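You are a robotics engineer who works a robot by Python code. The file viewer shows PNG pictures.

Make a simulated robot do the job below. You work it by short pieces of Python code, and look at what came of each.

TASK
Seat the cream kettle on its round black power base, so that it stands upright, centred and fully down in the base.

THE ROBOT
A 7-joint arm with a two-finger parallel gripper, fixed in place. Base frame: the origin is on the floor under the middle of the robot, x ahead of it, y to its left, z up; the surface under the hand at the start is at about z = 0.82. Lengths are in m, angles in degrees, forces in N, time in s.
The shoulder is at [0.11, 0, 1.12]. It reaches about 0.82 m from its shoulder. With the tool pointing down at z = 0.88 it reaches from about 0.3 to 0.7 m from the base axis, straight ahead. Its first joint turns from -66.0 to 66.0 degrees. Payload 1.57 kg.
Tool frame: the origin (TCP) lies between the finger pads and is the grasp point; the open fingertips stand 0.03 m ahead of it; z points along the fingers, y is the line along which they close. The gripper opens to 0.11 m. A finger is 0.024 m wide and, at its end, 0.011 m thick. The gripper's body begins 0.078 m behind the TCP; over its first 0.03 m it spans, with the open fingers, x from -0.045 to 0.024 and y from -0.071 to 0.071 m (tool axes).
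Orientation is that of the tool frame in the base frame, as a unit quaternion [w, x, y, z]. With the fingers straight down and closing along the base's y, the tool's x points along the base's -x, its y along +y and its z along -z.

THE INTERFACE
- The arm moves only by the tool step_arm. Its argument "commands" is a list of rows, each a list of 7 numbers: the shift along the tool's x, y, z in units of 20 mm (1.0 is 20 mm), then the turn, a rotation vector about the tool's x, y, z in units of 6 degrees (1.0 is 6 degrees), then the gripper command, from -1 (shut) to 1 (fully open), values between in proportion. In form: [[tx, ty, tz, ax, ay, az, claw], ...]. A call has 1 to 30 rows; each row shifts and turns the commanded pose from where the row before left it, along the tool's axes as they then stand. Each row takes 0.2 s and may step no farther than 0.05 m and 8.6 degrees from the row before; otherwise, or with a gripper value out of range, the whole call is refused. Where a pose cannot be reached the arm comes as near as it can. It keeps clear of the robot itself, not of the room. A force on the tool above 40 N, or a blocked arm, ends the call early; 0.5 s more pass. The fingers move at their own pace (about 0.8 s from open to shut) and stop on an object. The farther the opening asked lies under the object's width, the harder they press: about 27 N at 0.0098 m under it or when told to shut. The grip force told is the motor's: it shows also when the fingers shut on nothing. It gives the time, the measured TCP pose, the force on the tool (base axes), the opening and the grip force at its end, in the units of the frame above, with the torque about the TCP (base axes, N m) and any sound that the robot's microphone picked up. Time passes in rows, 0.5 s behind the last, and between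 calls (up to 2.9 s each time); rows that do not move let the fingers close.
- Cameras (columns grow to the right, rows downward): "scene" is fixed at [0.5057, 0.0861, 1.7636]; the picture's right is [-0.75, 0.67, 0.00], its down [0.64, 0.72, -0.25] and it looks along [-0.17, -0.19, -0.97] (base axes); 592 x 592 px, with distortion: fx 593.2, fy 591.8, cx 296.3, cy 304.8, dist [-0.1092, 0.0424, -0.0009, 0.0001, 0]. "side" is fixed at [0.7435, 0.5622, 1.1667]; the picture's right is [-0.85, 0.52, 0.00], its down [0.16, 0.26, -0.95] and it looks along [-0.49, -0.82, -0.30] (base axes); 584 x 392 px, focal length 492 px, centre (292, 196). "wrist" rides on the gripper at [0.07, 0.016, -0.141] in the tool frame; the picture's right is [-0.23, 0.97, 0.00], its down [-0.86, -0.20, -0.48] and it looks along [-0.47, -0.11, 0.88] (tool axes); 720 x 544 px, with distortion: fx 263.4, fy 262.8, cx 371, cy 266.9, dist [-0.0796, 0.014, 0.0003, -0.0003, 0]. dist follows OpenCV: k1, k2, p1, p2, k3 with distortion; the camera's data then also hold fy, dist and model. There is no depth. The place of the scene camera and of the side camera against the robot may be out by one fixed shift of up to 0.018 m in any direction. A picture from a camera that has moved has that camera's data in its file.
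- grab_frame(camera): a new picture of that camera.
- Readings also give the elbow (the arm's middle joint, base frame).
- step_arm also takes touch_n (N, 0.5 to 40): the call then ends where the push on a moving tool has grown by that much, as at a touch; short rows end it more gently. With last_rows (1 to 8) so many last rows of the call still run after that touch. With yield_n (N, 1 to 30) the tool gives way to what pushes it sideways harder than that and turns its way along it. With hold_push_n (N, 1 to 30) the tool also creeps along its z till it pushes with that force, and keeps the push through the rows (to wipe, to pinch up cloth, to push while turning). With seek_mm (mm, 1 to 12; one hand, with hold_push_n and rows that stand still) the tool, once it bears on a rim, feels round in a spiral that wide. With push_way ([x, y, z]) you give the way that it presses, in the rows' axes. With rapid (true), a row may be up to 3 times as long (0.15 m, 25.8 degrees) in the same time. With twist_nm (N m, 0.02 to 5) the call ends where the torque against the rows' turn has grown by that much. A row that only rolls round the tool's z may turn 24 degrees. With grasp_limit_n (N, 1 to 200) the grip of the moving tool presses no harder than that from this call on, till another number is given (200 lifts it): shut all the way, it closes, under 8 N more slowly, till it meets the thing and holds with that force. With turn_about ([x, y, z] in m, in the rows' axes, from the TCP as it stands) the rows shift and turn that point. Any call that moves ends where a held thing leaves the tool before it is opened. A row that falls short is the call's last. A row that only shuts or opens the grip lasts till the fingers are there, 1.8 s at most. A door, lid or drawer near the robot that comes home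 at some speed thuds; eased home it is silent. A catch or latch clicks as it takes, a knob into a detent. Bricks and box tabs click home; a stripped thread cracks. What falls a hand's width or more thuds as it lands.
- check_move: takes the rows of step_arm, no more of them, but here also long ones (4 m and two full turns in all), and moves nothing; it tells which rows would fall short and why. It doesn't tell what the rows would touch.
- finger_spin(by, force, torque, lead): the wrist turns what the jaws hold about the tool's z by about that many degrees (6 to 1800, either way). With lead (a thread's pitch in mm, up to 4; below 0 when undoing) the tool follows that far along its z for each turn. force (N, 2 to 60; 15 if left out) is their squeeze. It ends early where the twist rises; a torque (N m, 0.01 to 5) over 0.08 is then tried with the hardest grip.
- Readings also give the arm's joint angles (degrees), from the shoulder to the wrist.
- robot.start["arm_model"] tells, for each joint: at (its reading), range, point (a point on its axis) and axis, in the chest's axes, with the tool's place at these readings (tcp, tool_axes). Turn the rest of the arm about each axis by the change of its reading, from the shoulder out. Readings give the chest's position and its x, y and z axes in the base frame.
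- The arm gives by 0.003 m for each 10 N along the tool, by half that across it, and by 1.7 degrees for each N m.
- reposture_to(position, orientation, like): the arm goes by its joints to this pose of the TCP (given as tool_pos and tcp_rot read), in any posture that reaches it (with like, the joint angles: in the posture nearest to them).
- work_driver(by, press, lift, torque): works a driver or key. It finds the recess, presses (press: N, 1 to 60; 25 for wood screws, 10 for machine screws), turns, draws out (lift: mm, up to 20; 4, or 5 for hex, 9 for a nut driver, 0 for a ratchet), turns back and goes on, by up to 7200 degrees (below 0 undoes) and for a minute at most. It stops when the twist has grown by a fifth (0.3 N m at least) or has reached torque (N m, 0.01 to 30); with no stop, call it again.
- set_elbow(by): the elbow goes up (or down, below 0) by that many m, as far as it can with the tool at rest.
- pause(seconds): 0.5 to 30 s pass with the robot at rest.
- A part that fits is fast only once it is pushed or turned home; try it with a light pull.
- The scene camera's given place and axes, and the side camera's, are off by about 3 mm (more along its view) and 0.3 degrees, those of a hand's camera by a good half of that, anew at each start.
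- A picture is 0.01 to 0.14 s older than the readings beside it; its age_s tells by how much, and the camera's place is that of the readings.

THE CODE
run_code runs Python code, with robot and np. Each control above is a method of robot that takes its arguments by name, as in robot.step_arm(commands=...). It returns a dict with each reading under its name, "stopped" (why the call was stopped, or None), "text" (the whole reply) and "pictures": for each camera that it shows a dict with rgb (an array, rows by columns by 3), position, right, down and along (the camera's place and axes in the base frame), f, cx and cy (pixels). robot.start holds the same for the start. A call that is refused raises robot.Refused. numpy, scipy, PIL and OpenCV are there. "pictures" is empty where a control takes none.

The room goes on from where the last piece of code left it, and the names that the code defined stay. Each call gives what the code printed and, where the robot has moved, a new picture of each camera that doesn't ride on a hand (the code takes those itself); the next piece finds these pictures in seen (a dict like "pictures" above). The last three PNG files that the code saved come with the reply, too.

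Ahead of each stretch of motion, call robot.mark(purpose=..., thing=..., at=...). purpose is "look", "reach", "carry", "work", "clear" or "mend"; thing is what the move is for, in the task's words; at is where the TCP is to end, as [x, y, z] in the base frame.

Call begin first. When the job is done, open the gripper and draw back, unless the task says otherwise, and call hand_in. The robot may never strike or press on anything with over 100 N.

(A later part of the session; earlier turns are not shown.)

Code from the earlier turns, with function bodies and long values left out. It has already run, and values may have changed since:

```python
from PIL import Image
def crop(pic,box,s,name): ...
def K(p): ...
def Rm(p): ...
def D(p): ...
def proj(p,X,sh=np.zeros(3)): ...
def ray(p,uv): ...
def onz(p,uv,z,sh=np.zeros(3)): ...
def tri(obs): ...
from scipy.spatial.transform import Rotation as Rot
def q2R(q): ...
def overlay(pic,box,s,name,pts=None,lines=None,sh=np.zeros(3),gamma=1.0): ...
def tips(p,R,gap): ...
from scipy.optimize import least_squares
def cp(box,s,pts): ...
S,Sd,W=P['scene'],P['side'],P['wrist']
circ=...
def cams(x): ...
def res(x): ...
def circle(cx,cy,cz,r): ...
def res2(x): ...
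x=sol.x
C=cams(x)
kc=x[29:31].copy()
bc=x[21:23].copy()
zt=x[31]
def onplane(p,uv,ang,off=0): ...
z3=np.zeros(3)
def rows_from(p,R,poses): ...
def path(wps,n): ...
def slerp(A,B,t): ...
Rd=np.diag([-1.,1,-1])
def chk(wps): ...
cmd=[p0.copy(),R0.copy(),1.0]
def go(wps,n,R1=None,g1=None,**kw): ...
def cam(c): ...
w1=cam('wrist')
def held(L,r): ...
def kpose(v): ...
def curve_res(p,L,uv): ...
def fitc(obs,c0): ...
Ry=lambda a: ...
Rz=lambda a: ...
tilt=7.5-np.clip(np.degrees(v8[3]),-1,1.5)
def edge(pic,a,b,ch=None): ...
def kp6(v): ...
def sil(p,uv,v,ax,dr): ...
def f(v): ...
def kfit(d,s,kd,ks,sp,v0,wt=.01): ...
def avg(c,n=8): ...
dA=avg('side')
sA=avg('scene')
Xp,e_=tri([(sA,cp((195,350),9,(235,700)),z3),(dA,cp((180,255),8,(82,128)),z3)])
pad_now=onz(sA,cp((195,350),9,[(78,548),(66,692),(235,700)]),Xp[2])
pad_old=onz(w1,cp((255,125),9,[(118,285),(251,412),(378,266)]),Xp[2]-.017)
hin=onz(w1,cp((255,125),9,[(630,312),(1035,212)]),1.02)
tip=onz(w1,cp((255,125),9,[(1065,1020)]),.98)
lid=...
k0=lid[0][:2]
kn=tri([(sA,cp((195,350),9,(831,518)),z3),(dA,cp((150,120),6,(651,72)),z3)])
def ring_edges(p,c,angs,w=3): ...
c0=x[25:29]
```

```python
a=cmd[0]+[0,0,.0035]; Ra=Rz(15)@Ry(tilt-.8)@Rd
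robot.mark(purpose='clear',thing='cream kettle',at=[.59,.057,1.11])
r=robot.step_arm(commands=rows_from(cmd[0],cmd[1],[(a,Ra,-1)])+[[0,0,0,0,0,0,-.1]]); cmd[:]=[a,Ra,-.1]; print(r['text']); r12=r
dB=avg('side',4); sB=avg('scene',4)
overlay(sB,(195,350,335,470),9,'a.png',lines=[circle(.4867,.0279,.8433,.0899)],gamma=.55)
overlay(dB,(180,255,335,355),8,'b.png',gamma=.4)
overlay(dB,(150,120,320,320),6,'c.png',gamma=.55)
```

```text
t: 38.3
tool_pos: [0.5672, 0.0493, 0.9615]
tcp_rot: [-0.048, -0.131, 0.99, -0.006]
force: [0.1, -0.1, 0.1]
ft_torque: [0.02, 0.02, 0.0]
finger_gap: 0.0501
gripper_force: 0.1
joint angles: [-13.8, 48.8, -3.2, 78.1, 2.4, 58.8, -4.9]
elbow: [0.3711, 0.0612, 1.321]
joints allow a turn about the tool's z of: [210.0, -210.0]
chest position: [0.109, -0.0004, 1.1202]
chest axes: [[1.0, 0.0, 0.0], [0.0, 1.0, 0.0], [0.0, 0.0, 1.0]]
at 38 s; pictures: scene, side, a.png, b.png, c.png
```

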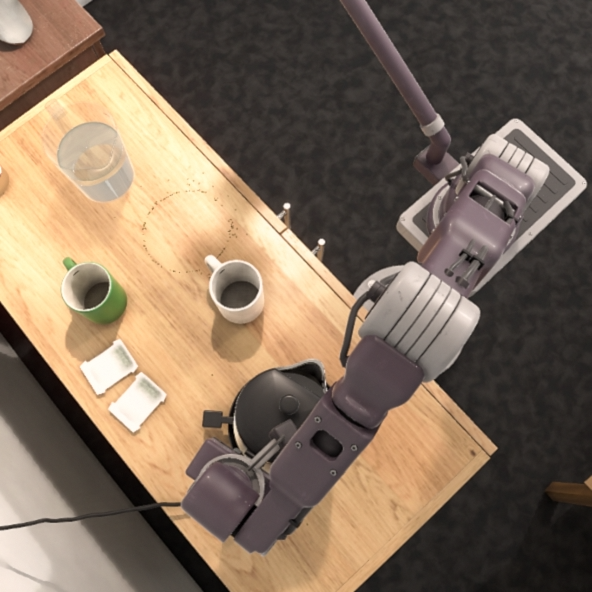

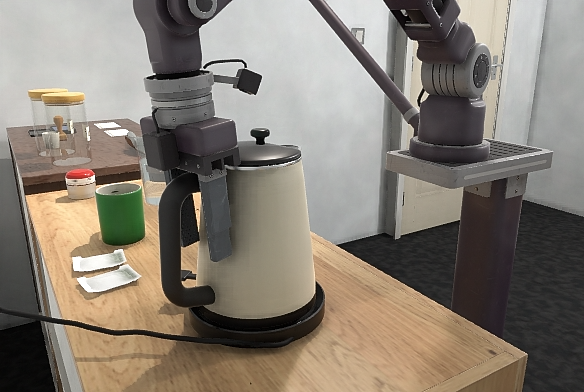

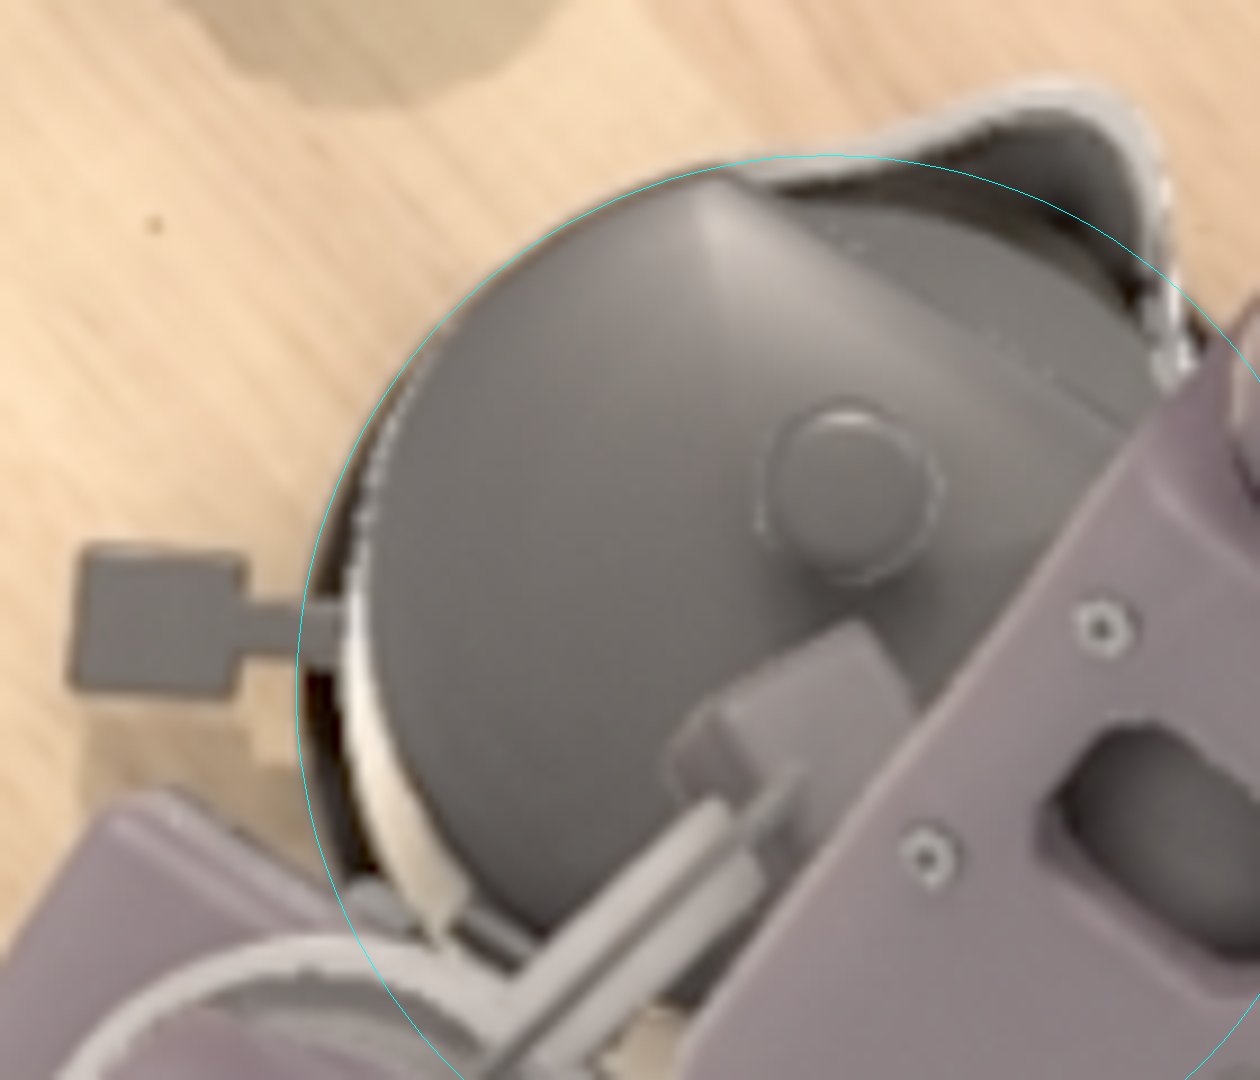

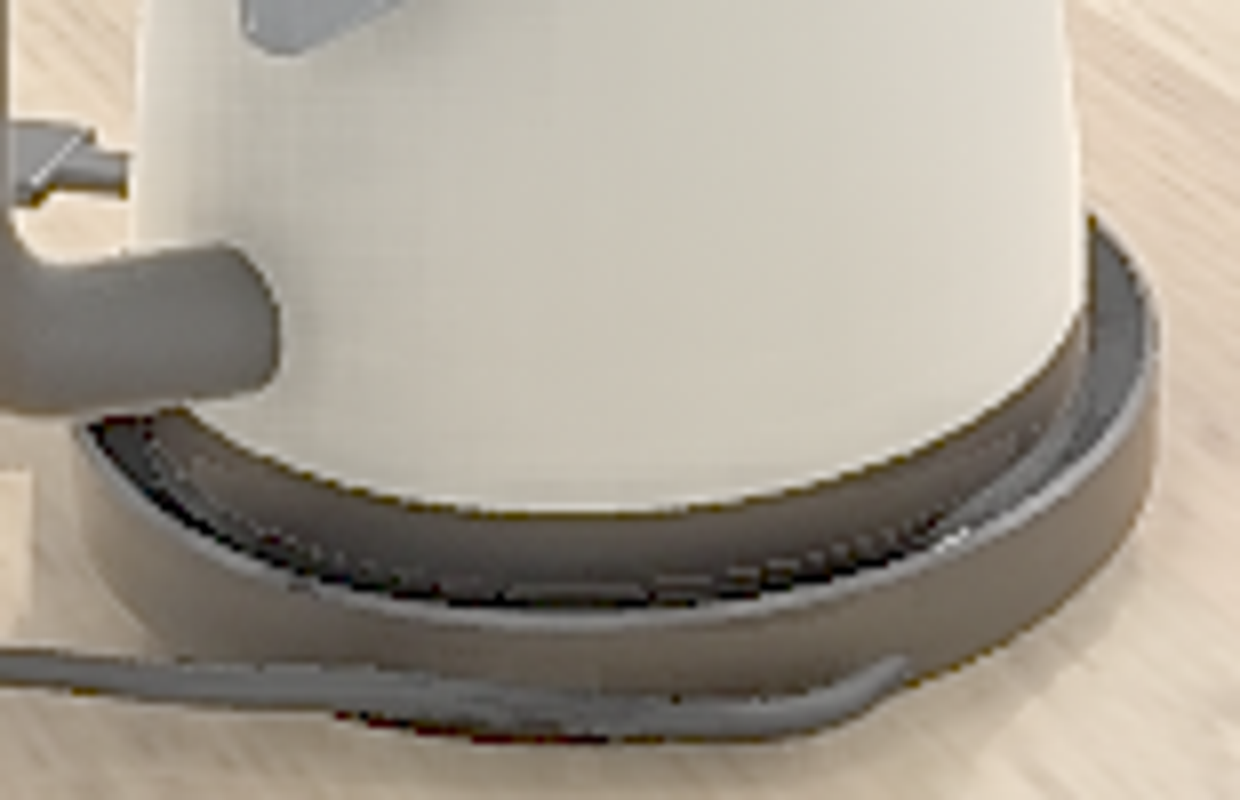

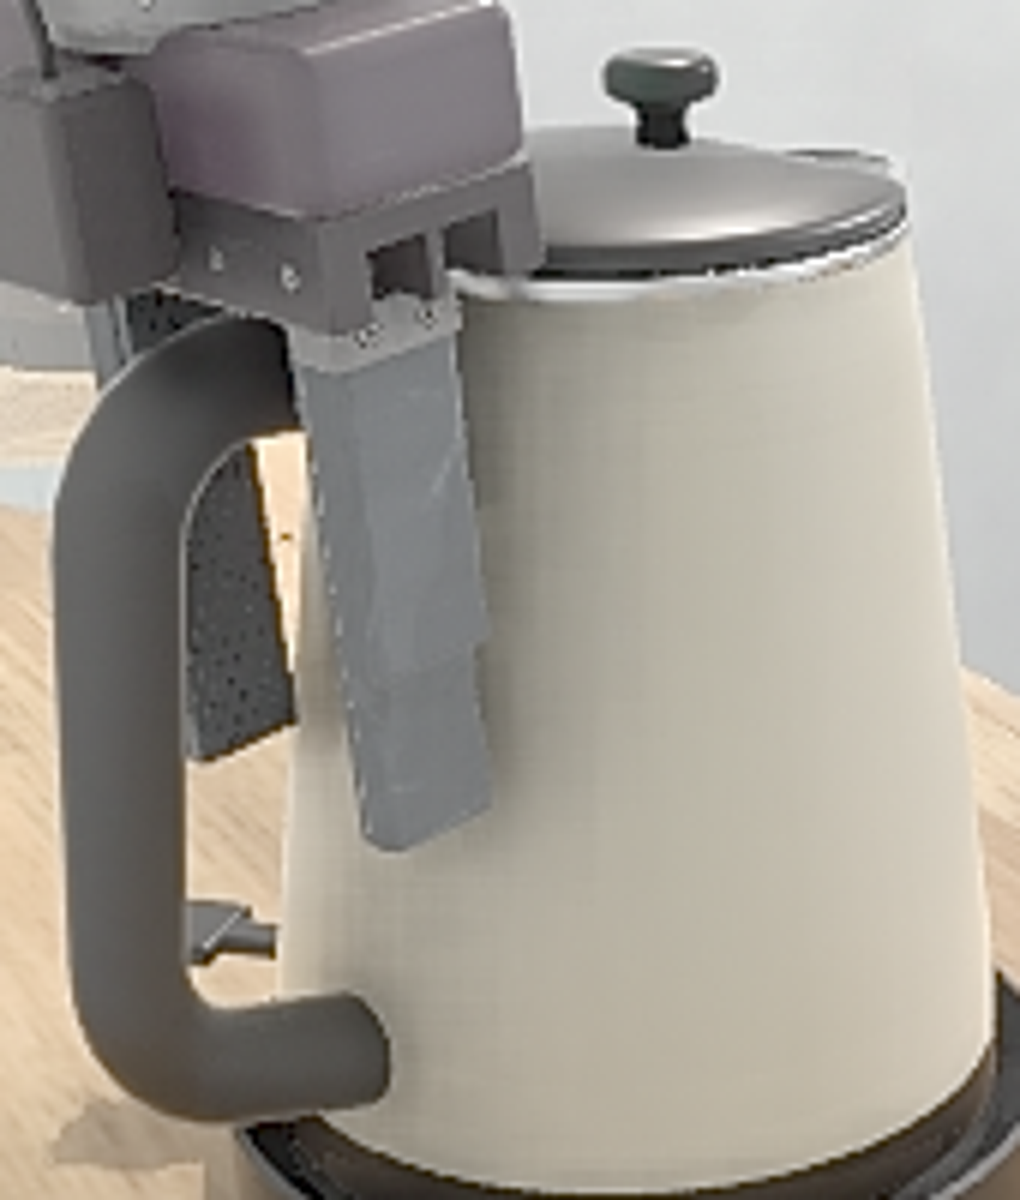

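```python
# joint fit of a kettle model to its first pose (flat on the counter) and its present pose
def side_edges(d,c,rh,lh,ba):
    o=np.array(d['position']); a0=np.arctan2(o[1]-c[1],o[0]-c[0])
    def wall(a,h):
        rr=min(.0788,.0688-.113*(h+zt-.931)); return proj(d,np.array(c)+[rr*np.cos(a),rr*np.sin(a),h])[0]
    s=[edge(d,wall(a0+sg*1.46,h)-[3,0],wall(a0+sg*1.46,h)+[3,0]) for sg,hs in((1,rh),(-1,lh)) for h in hs]
    return np.array(s),np.array([edge(d,wall(a0+a,.0146)-[0,3],wall(a0+a,.0146)+[0,3]) for a in ba])
S0,B0=side_edges(C['side'],np.r_[kc,zt],np.arange(.07,.15,.01),np.arange(.055,.15,.01),np.linspace(-1.1,.1,10))
S1,B1=side_edges(dB,np.r_[bc,.8405],np.arange(.04,.17,.01),np.arange(.045,.085,.005),np.linspace(-.75,1.1,14))
def pose(c,a,b,yw):
    Rk=Rot.from_rotvec([a,b,0]).as_matrix()@Rz(np.degrees(yw)); return (lambda L:np.atleast_2d(L)@Rk.T+c),Rk[:,2]
def sil2(p,uv,c,ax,r0,sl):
    out=[];o=np.array(p['position'])
    for d in ray(p,uv):
        n=np.cross(d,ax); n/=np.linalg.norm(n); t,h,_=np.linalg.solve(np.c_[d,-ax,n],c-o); out.append((abs((c-o)@n)-(r0-sl*(h-.1)))*492/t)
    return out
def f(v):
    c0=np.r_[v[0:3]]; F0,a0=pose(c0,0,0,v[3]); c1=v[4:7]; F1,a1=pose(c1,*v[7:10])
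    r0,sl,rb,hb,rl,hl,kx,kz,pa,pr,pz,pw,pl,hs=v[10:24]
    wv=dict(w1); wv['position']=w1['position']+v[24:27]
    e=np.array([np.cos(pa),np.sin(pa),0]); n=np.array([-e[1],e[0],0]); PD=np.array([pr*e-pw*n,pr*e+pw*n,(pr-pl)*e+pw*n])+[0,0,pz]
    Kn=[kx,0,kz]; lidc=circle(0,0,hl,rl); bd=circle(0,0,hb,rb); seam=circle(0,0,hs,rl)
    return np.r_[sil2(C['side'],S0,c0,a0,r0,sl),sil2(dB,S1,c1,a1,r0,sl),curve_res(C['side'],F0(bd),B0),curve_res(dB,F1(bd),B1),
      curve_res(C['side'],F0(circle(0,0,0,rb-.001)),circ['kbot'][1][1]),curve_res(C['scene'],F0(circle(0,0,0,rb-.001)),circ['kbot'][0][1]),
      curve_res(C['scene'],F0(lidc),circ['ktop'][0][1]),curve_res(wv,F0(lidc),np.r_[cp((255,125),9,[(0,8),(210,155),(400,222),(600,248),(1060,122),(1210,5)]),cp((0,0),3,[(604,30),(630,170),(700,315)])]),
      curve_res(sB,F1(lidc),cp((195,350),9,[(715,172),(580,228),(465,330),(398,450),(367,610),(395,765),(470,890)])),
      curve_res(C['side'],F0(seam)[np.r_[110:120,0:50]],cp((120,90),7,[(480,262),(600,266),(720,260)])),curve_res(dB,F1(seam)[np.r_[105:120,0:45]],cp((150,120),6,[(540,282),(650,280),(780,266),(870,241)])),
      (proj(C['scene'],F0(Kn))-cp((70,120),6,(570,272))).ravel(),(proj(C['side'],F0(Kn))-cp((120,90),7,(664,135))).ravel(),
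      (proj(sB,F1(Kn))-cp((195,350),9,(849,497))).ravel(),(proj(dB,F1(Kn))-cp((150,120),6,(661,75))).ravel(),
      (proj(wv,F0(PD))-cp((255,125),9,[(118,285),(251,412),(378,266)])).ravel(),(proj(sB,F1(PD))-cp((195,350),9,[(80,548),(68,692),(237,700)])).ravel(),
      (proj(wv,F0([.136,0,.157]))[0,0]-(255+1065/9)),v[24:27]/.003,(v[9]-np.radians(15.1))/.02,(pz-.025)/.008,(rb-.0785)/.002]
so=least_squares(f,np.r_[kc,zt,0,bc,.839,0,0,.265,.0697,.113,.0785,.0146,.06,.194,-.011,.218,-1.03,.122,.025,.012,.027,.193,0,0,0],x_scale=.01,loss='soft_l1'); v=so.x
sd=.5*np.sqrt(np.diag(np.linalg.inv(so.jac.T@so.jac)))
print(so.cost,len(so.fun)); print('old',v[:4]); print('now',v[4:7],sd[4:7],'tilt',np.degrees(v[7:10]),np.degrees(sd[7:10])); print(v[10:])
```

```text
12.543902813063525 135
old [ 0.3986 -0.3306  0.823  -0.005 ]
now [0.4856 0.0257 0.8403] [0.0005 0.0009 0.0008] tilt [-0.6029  0.2733 15.0638] [0.2918 0.1922 0.4129]
[ 0.0695  0.1163  0.0783  0.0142  0.0593  0.1947 -0.0124  0.219  -1.0394
  0.1245  0.0222  0.0119  0.0279  0.1941  0.0012  0.0008 -0.003 ]
at 38 s; pictures: none, as the robot has not moved
```

```python
cmd[0]=np.array(r12['tool_pos'])
end=np.array([.46,-.17,1.09])
robot.mark(purpose='clear',thing='cream kettle',at=end.tolist())
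r=go([(.578,.052,1.03),(.582,.048,1.088),(.565,-.03,1.115),end],14,Rz(10)@Rd,1.0)
dC=avg('side',4); sC=avg('scene',4); wC=avg('wrist',4)
overlay(sC,(195,350,365,510),7,'a.png',gamma=.55)
overlay(dC,(140,110,340,360),5,'b.png',gamma=.55)
m=proj(wC,np.r_[bc,.85])[0].astype(int); print(m)
overlay(wC,(m[0]-100,m[1]-90,m[0]+100,m[1]+90),6,'c.png',gamma=.45)
```

```text
t: 41.6
tool_pos: [0.4592, -0.1712, 1.0909]
tcp_rot: [0.001, -0.089, 0.996, -0.002]
force: [-0.8, -0.7, 0.5]
ft_torque: [-0.01, -0.02, 0.02]
finger_gap: 0.1098
gripper_force: 0.0
joint angles: [14.0, 23.9, -7.4, 94.3, 3.3, 61.9, -32.6]
elbow: [0.2642, -0.0446, 1.4169]
joints allow a turn about the tool's z of: [250.0, -170.0]
chest position: [0.109, -0.0004, 1.1202]
chest axes: [[1.0, 0.0, 0.0], [0.0, 1.0, 0.0], [0.0, 0.0, 1.0]]
[507 195]
at 42 s; pictures: scene, side, a.png, b.png, c.png
```

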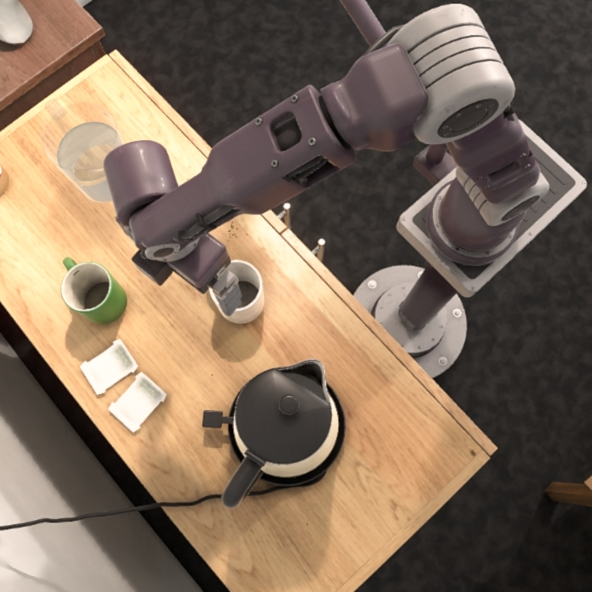

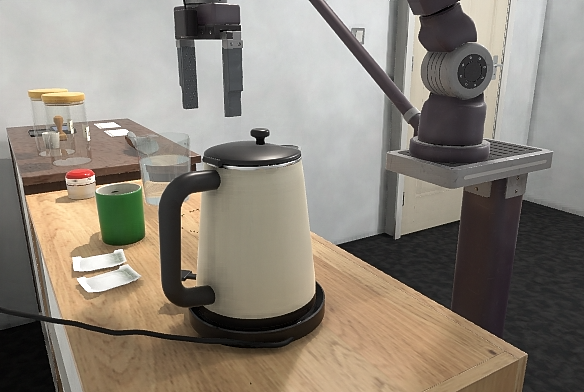

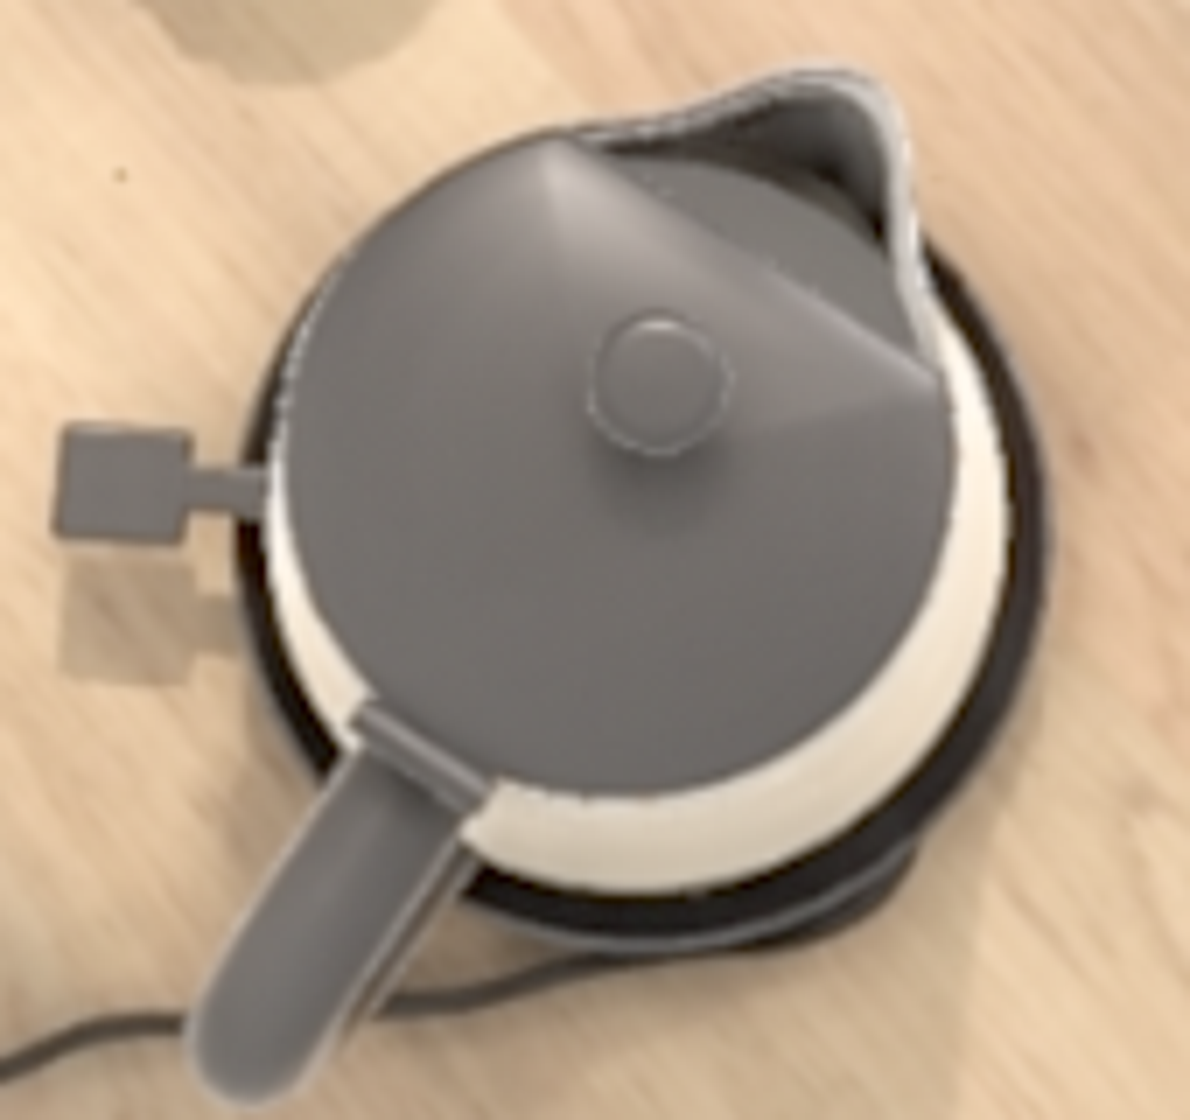

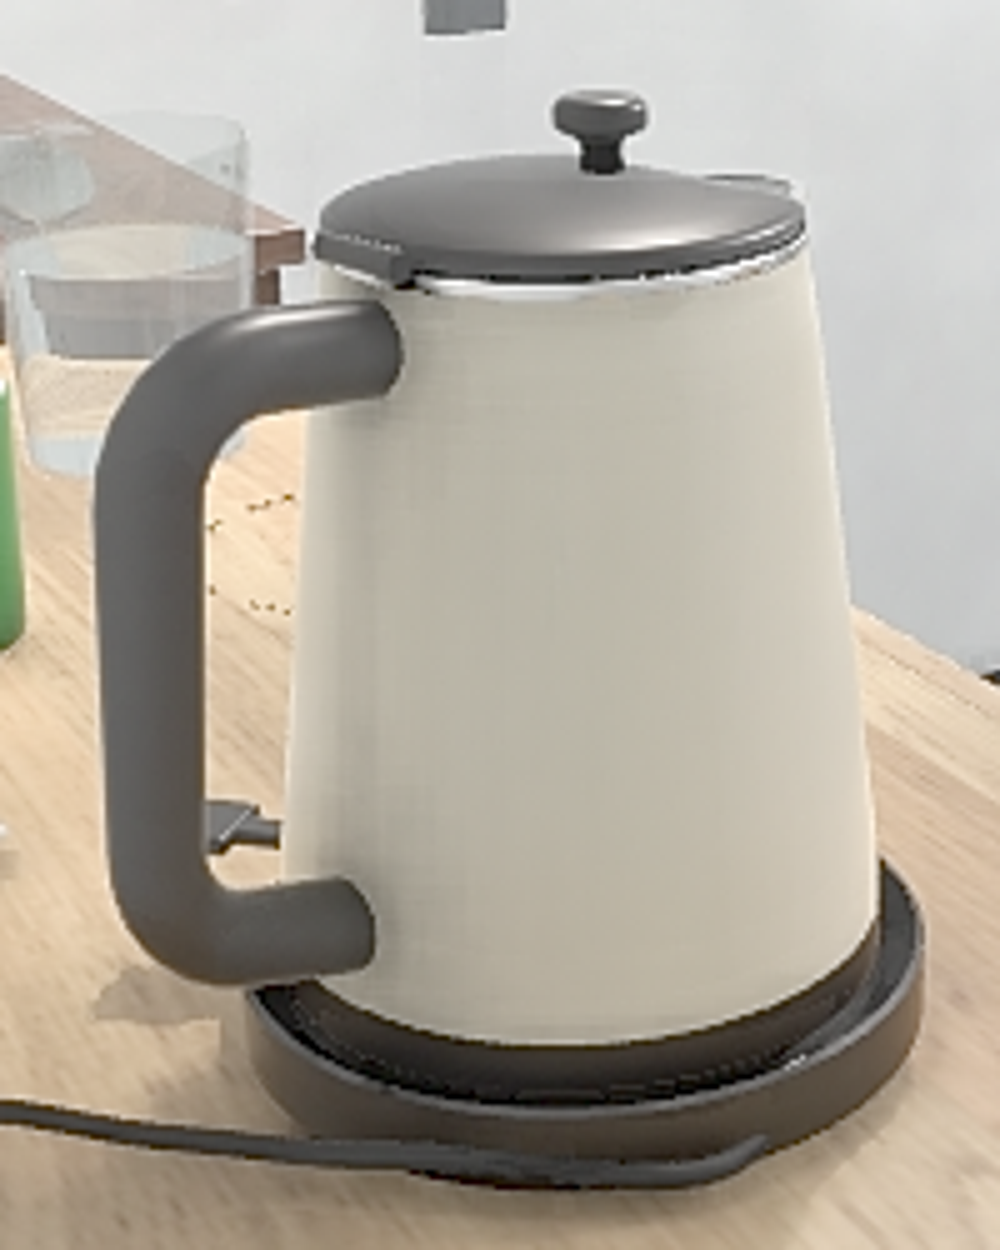

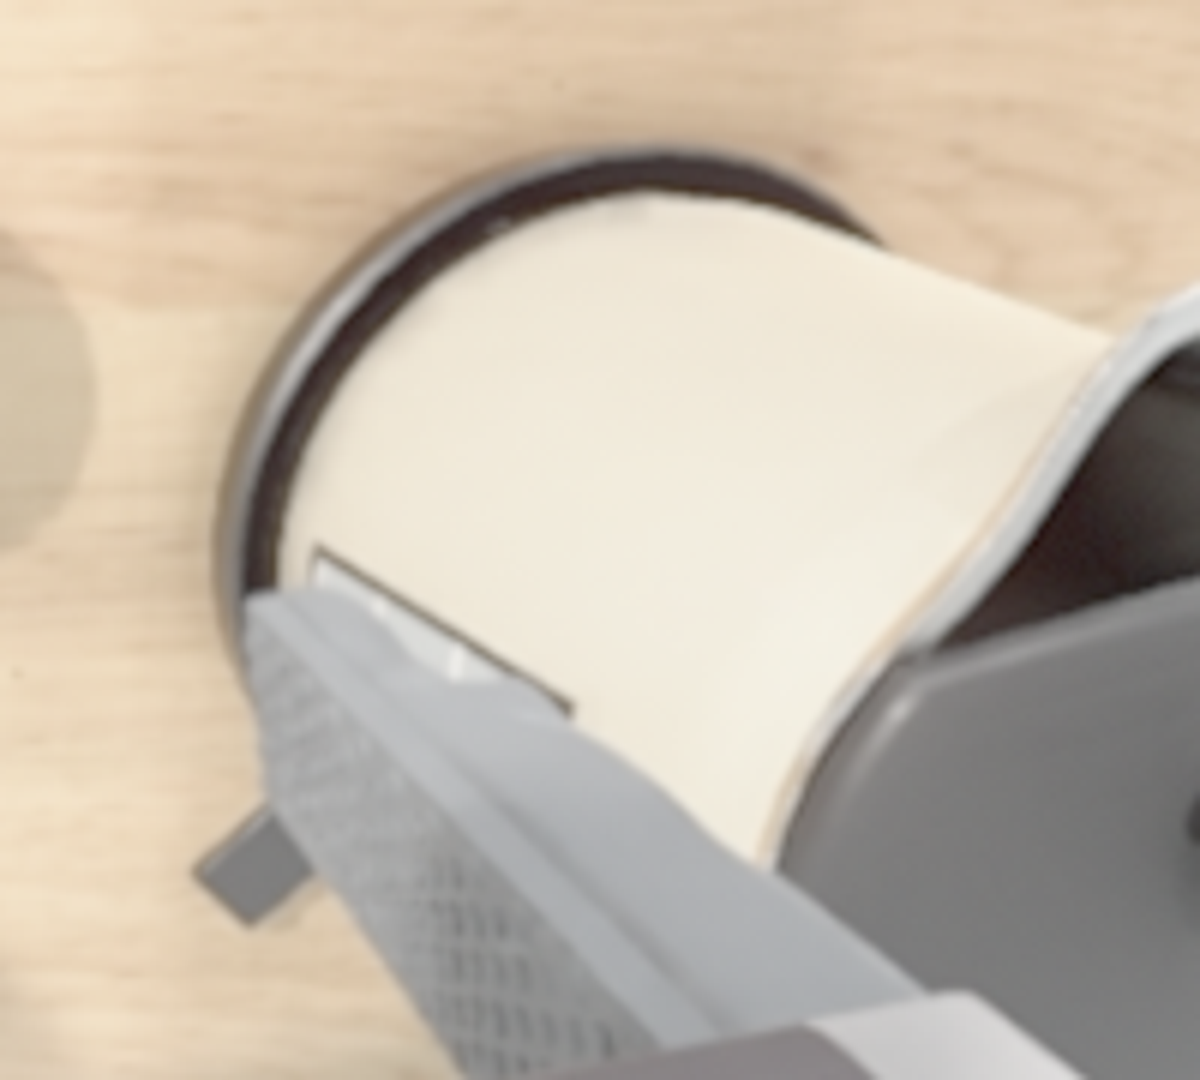

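```python
cb=np.array([.4856,.0257,.8545,.0783])
sb=ring_edges(sC,cb,np.r_[-30:0:6,35:160:6],2.5); wb=ring_edges(wC,cb,np.arange(175,262,6),3)
_,B2=side_edges(dC,np.r_[cb[:2],.8403],[.1],[.1],np.linspace(-.75,1.15,16))
fb=fitc([(sC,sb),(dC,B2)],cb); print('band top',fb, 'offset',fb[0][:2]-[.4867,.0279])
print('with wrist',fitc([(sC,sb),(dC,B2),(wC,wb)],cb))
cl=np.array([.4865,.028,1.035,.0593]); sl_=ring_edges(sC,cl,np.r_[-70:-5:6,38:150:6],2.5)
sm=cp((140,110),5,[(450,279),(550,282),(650,276),(740,261),(790,240)])
so=least_squares(lambda c:np.r_[curve_res(sC,circle(*c),sl_),curve_res(dC,circle(*c)[np.r_[105:120,0:48]],sm)],cl,x_scale=.01); print('lid',so.x,so.cost)
dv=so.x[:3]-fb[0][:3]; print('lean',np.degrees(dv[:2]/dv[2]))
df=np.abs(sC['rgb']/sC['rgb'][540:570,280:330].mean()-S['rgb']/S['rgb'][540:570,280:330].mean()).mean(2)
Image.fromarray(np.clip(df*500,0,255).astype(np.uint8)).resize((888,888)).save('a.png')
```

```text
band top (array([0.4861, 0.0255, 0.8543, 0.0791]), np.float64(0.5704029657927379)) offset [-0.0006 -0.0024]
with wrist (array([0.4862, 0.0256, 0.8543, 0.0791]), np.float64(0.7532693757380832))
lid [0.4863 0.0256 1.0337 0.059 ] 2.963401748709734
lean [0.0657 0.043 ]
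at 42 s; pictures: a.png
```

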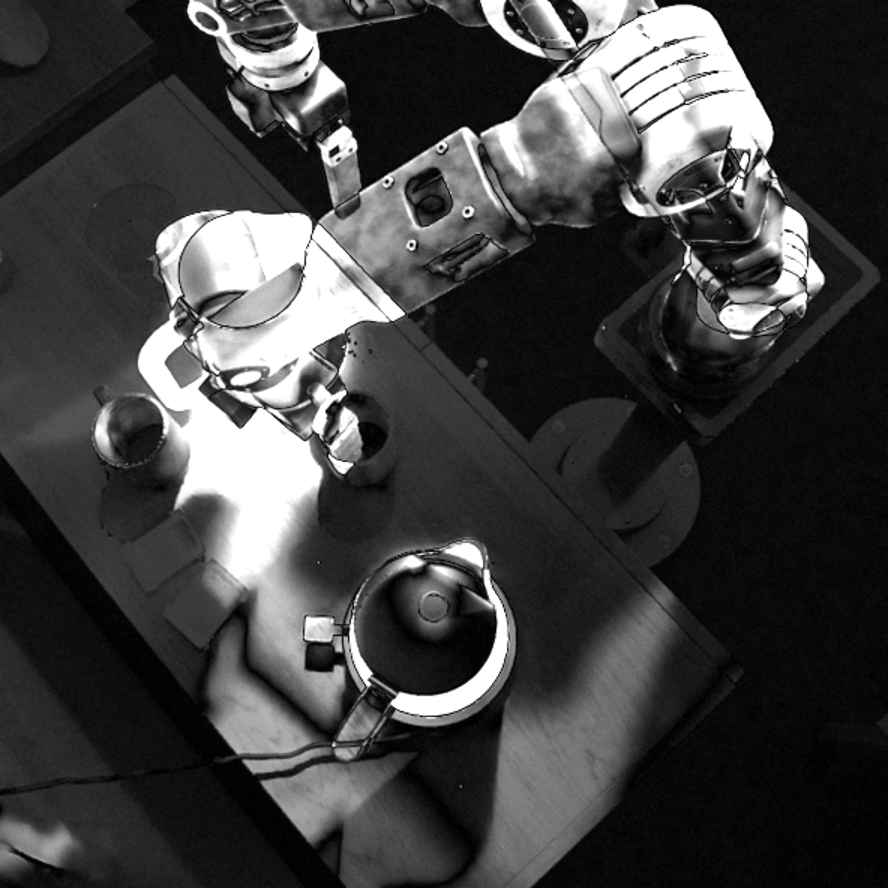

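Request:
hand_in()

```text
Handed in.
```

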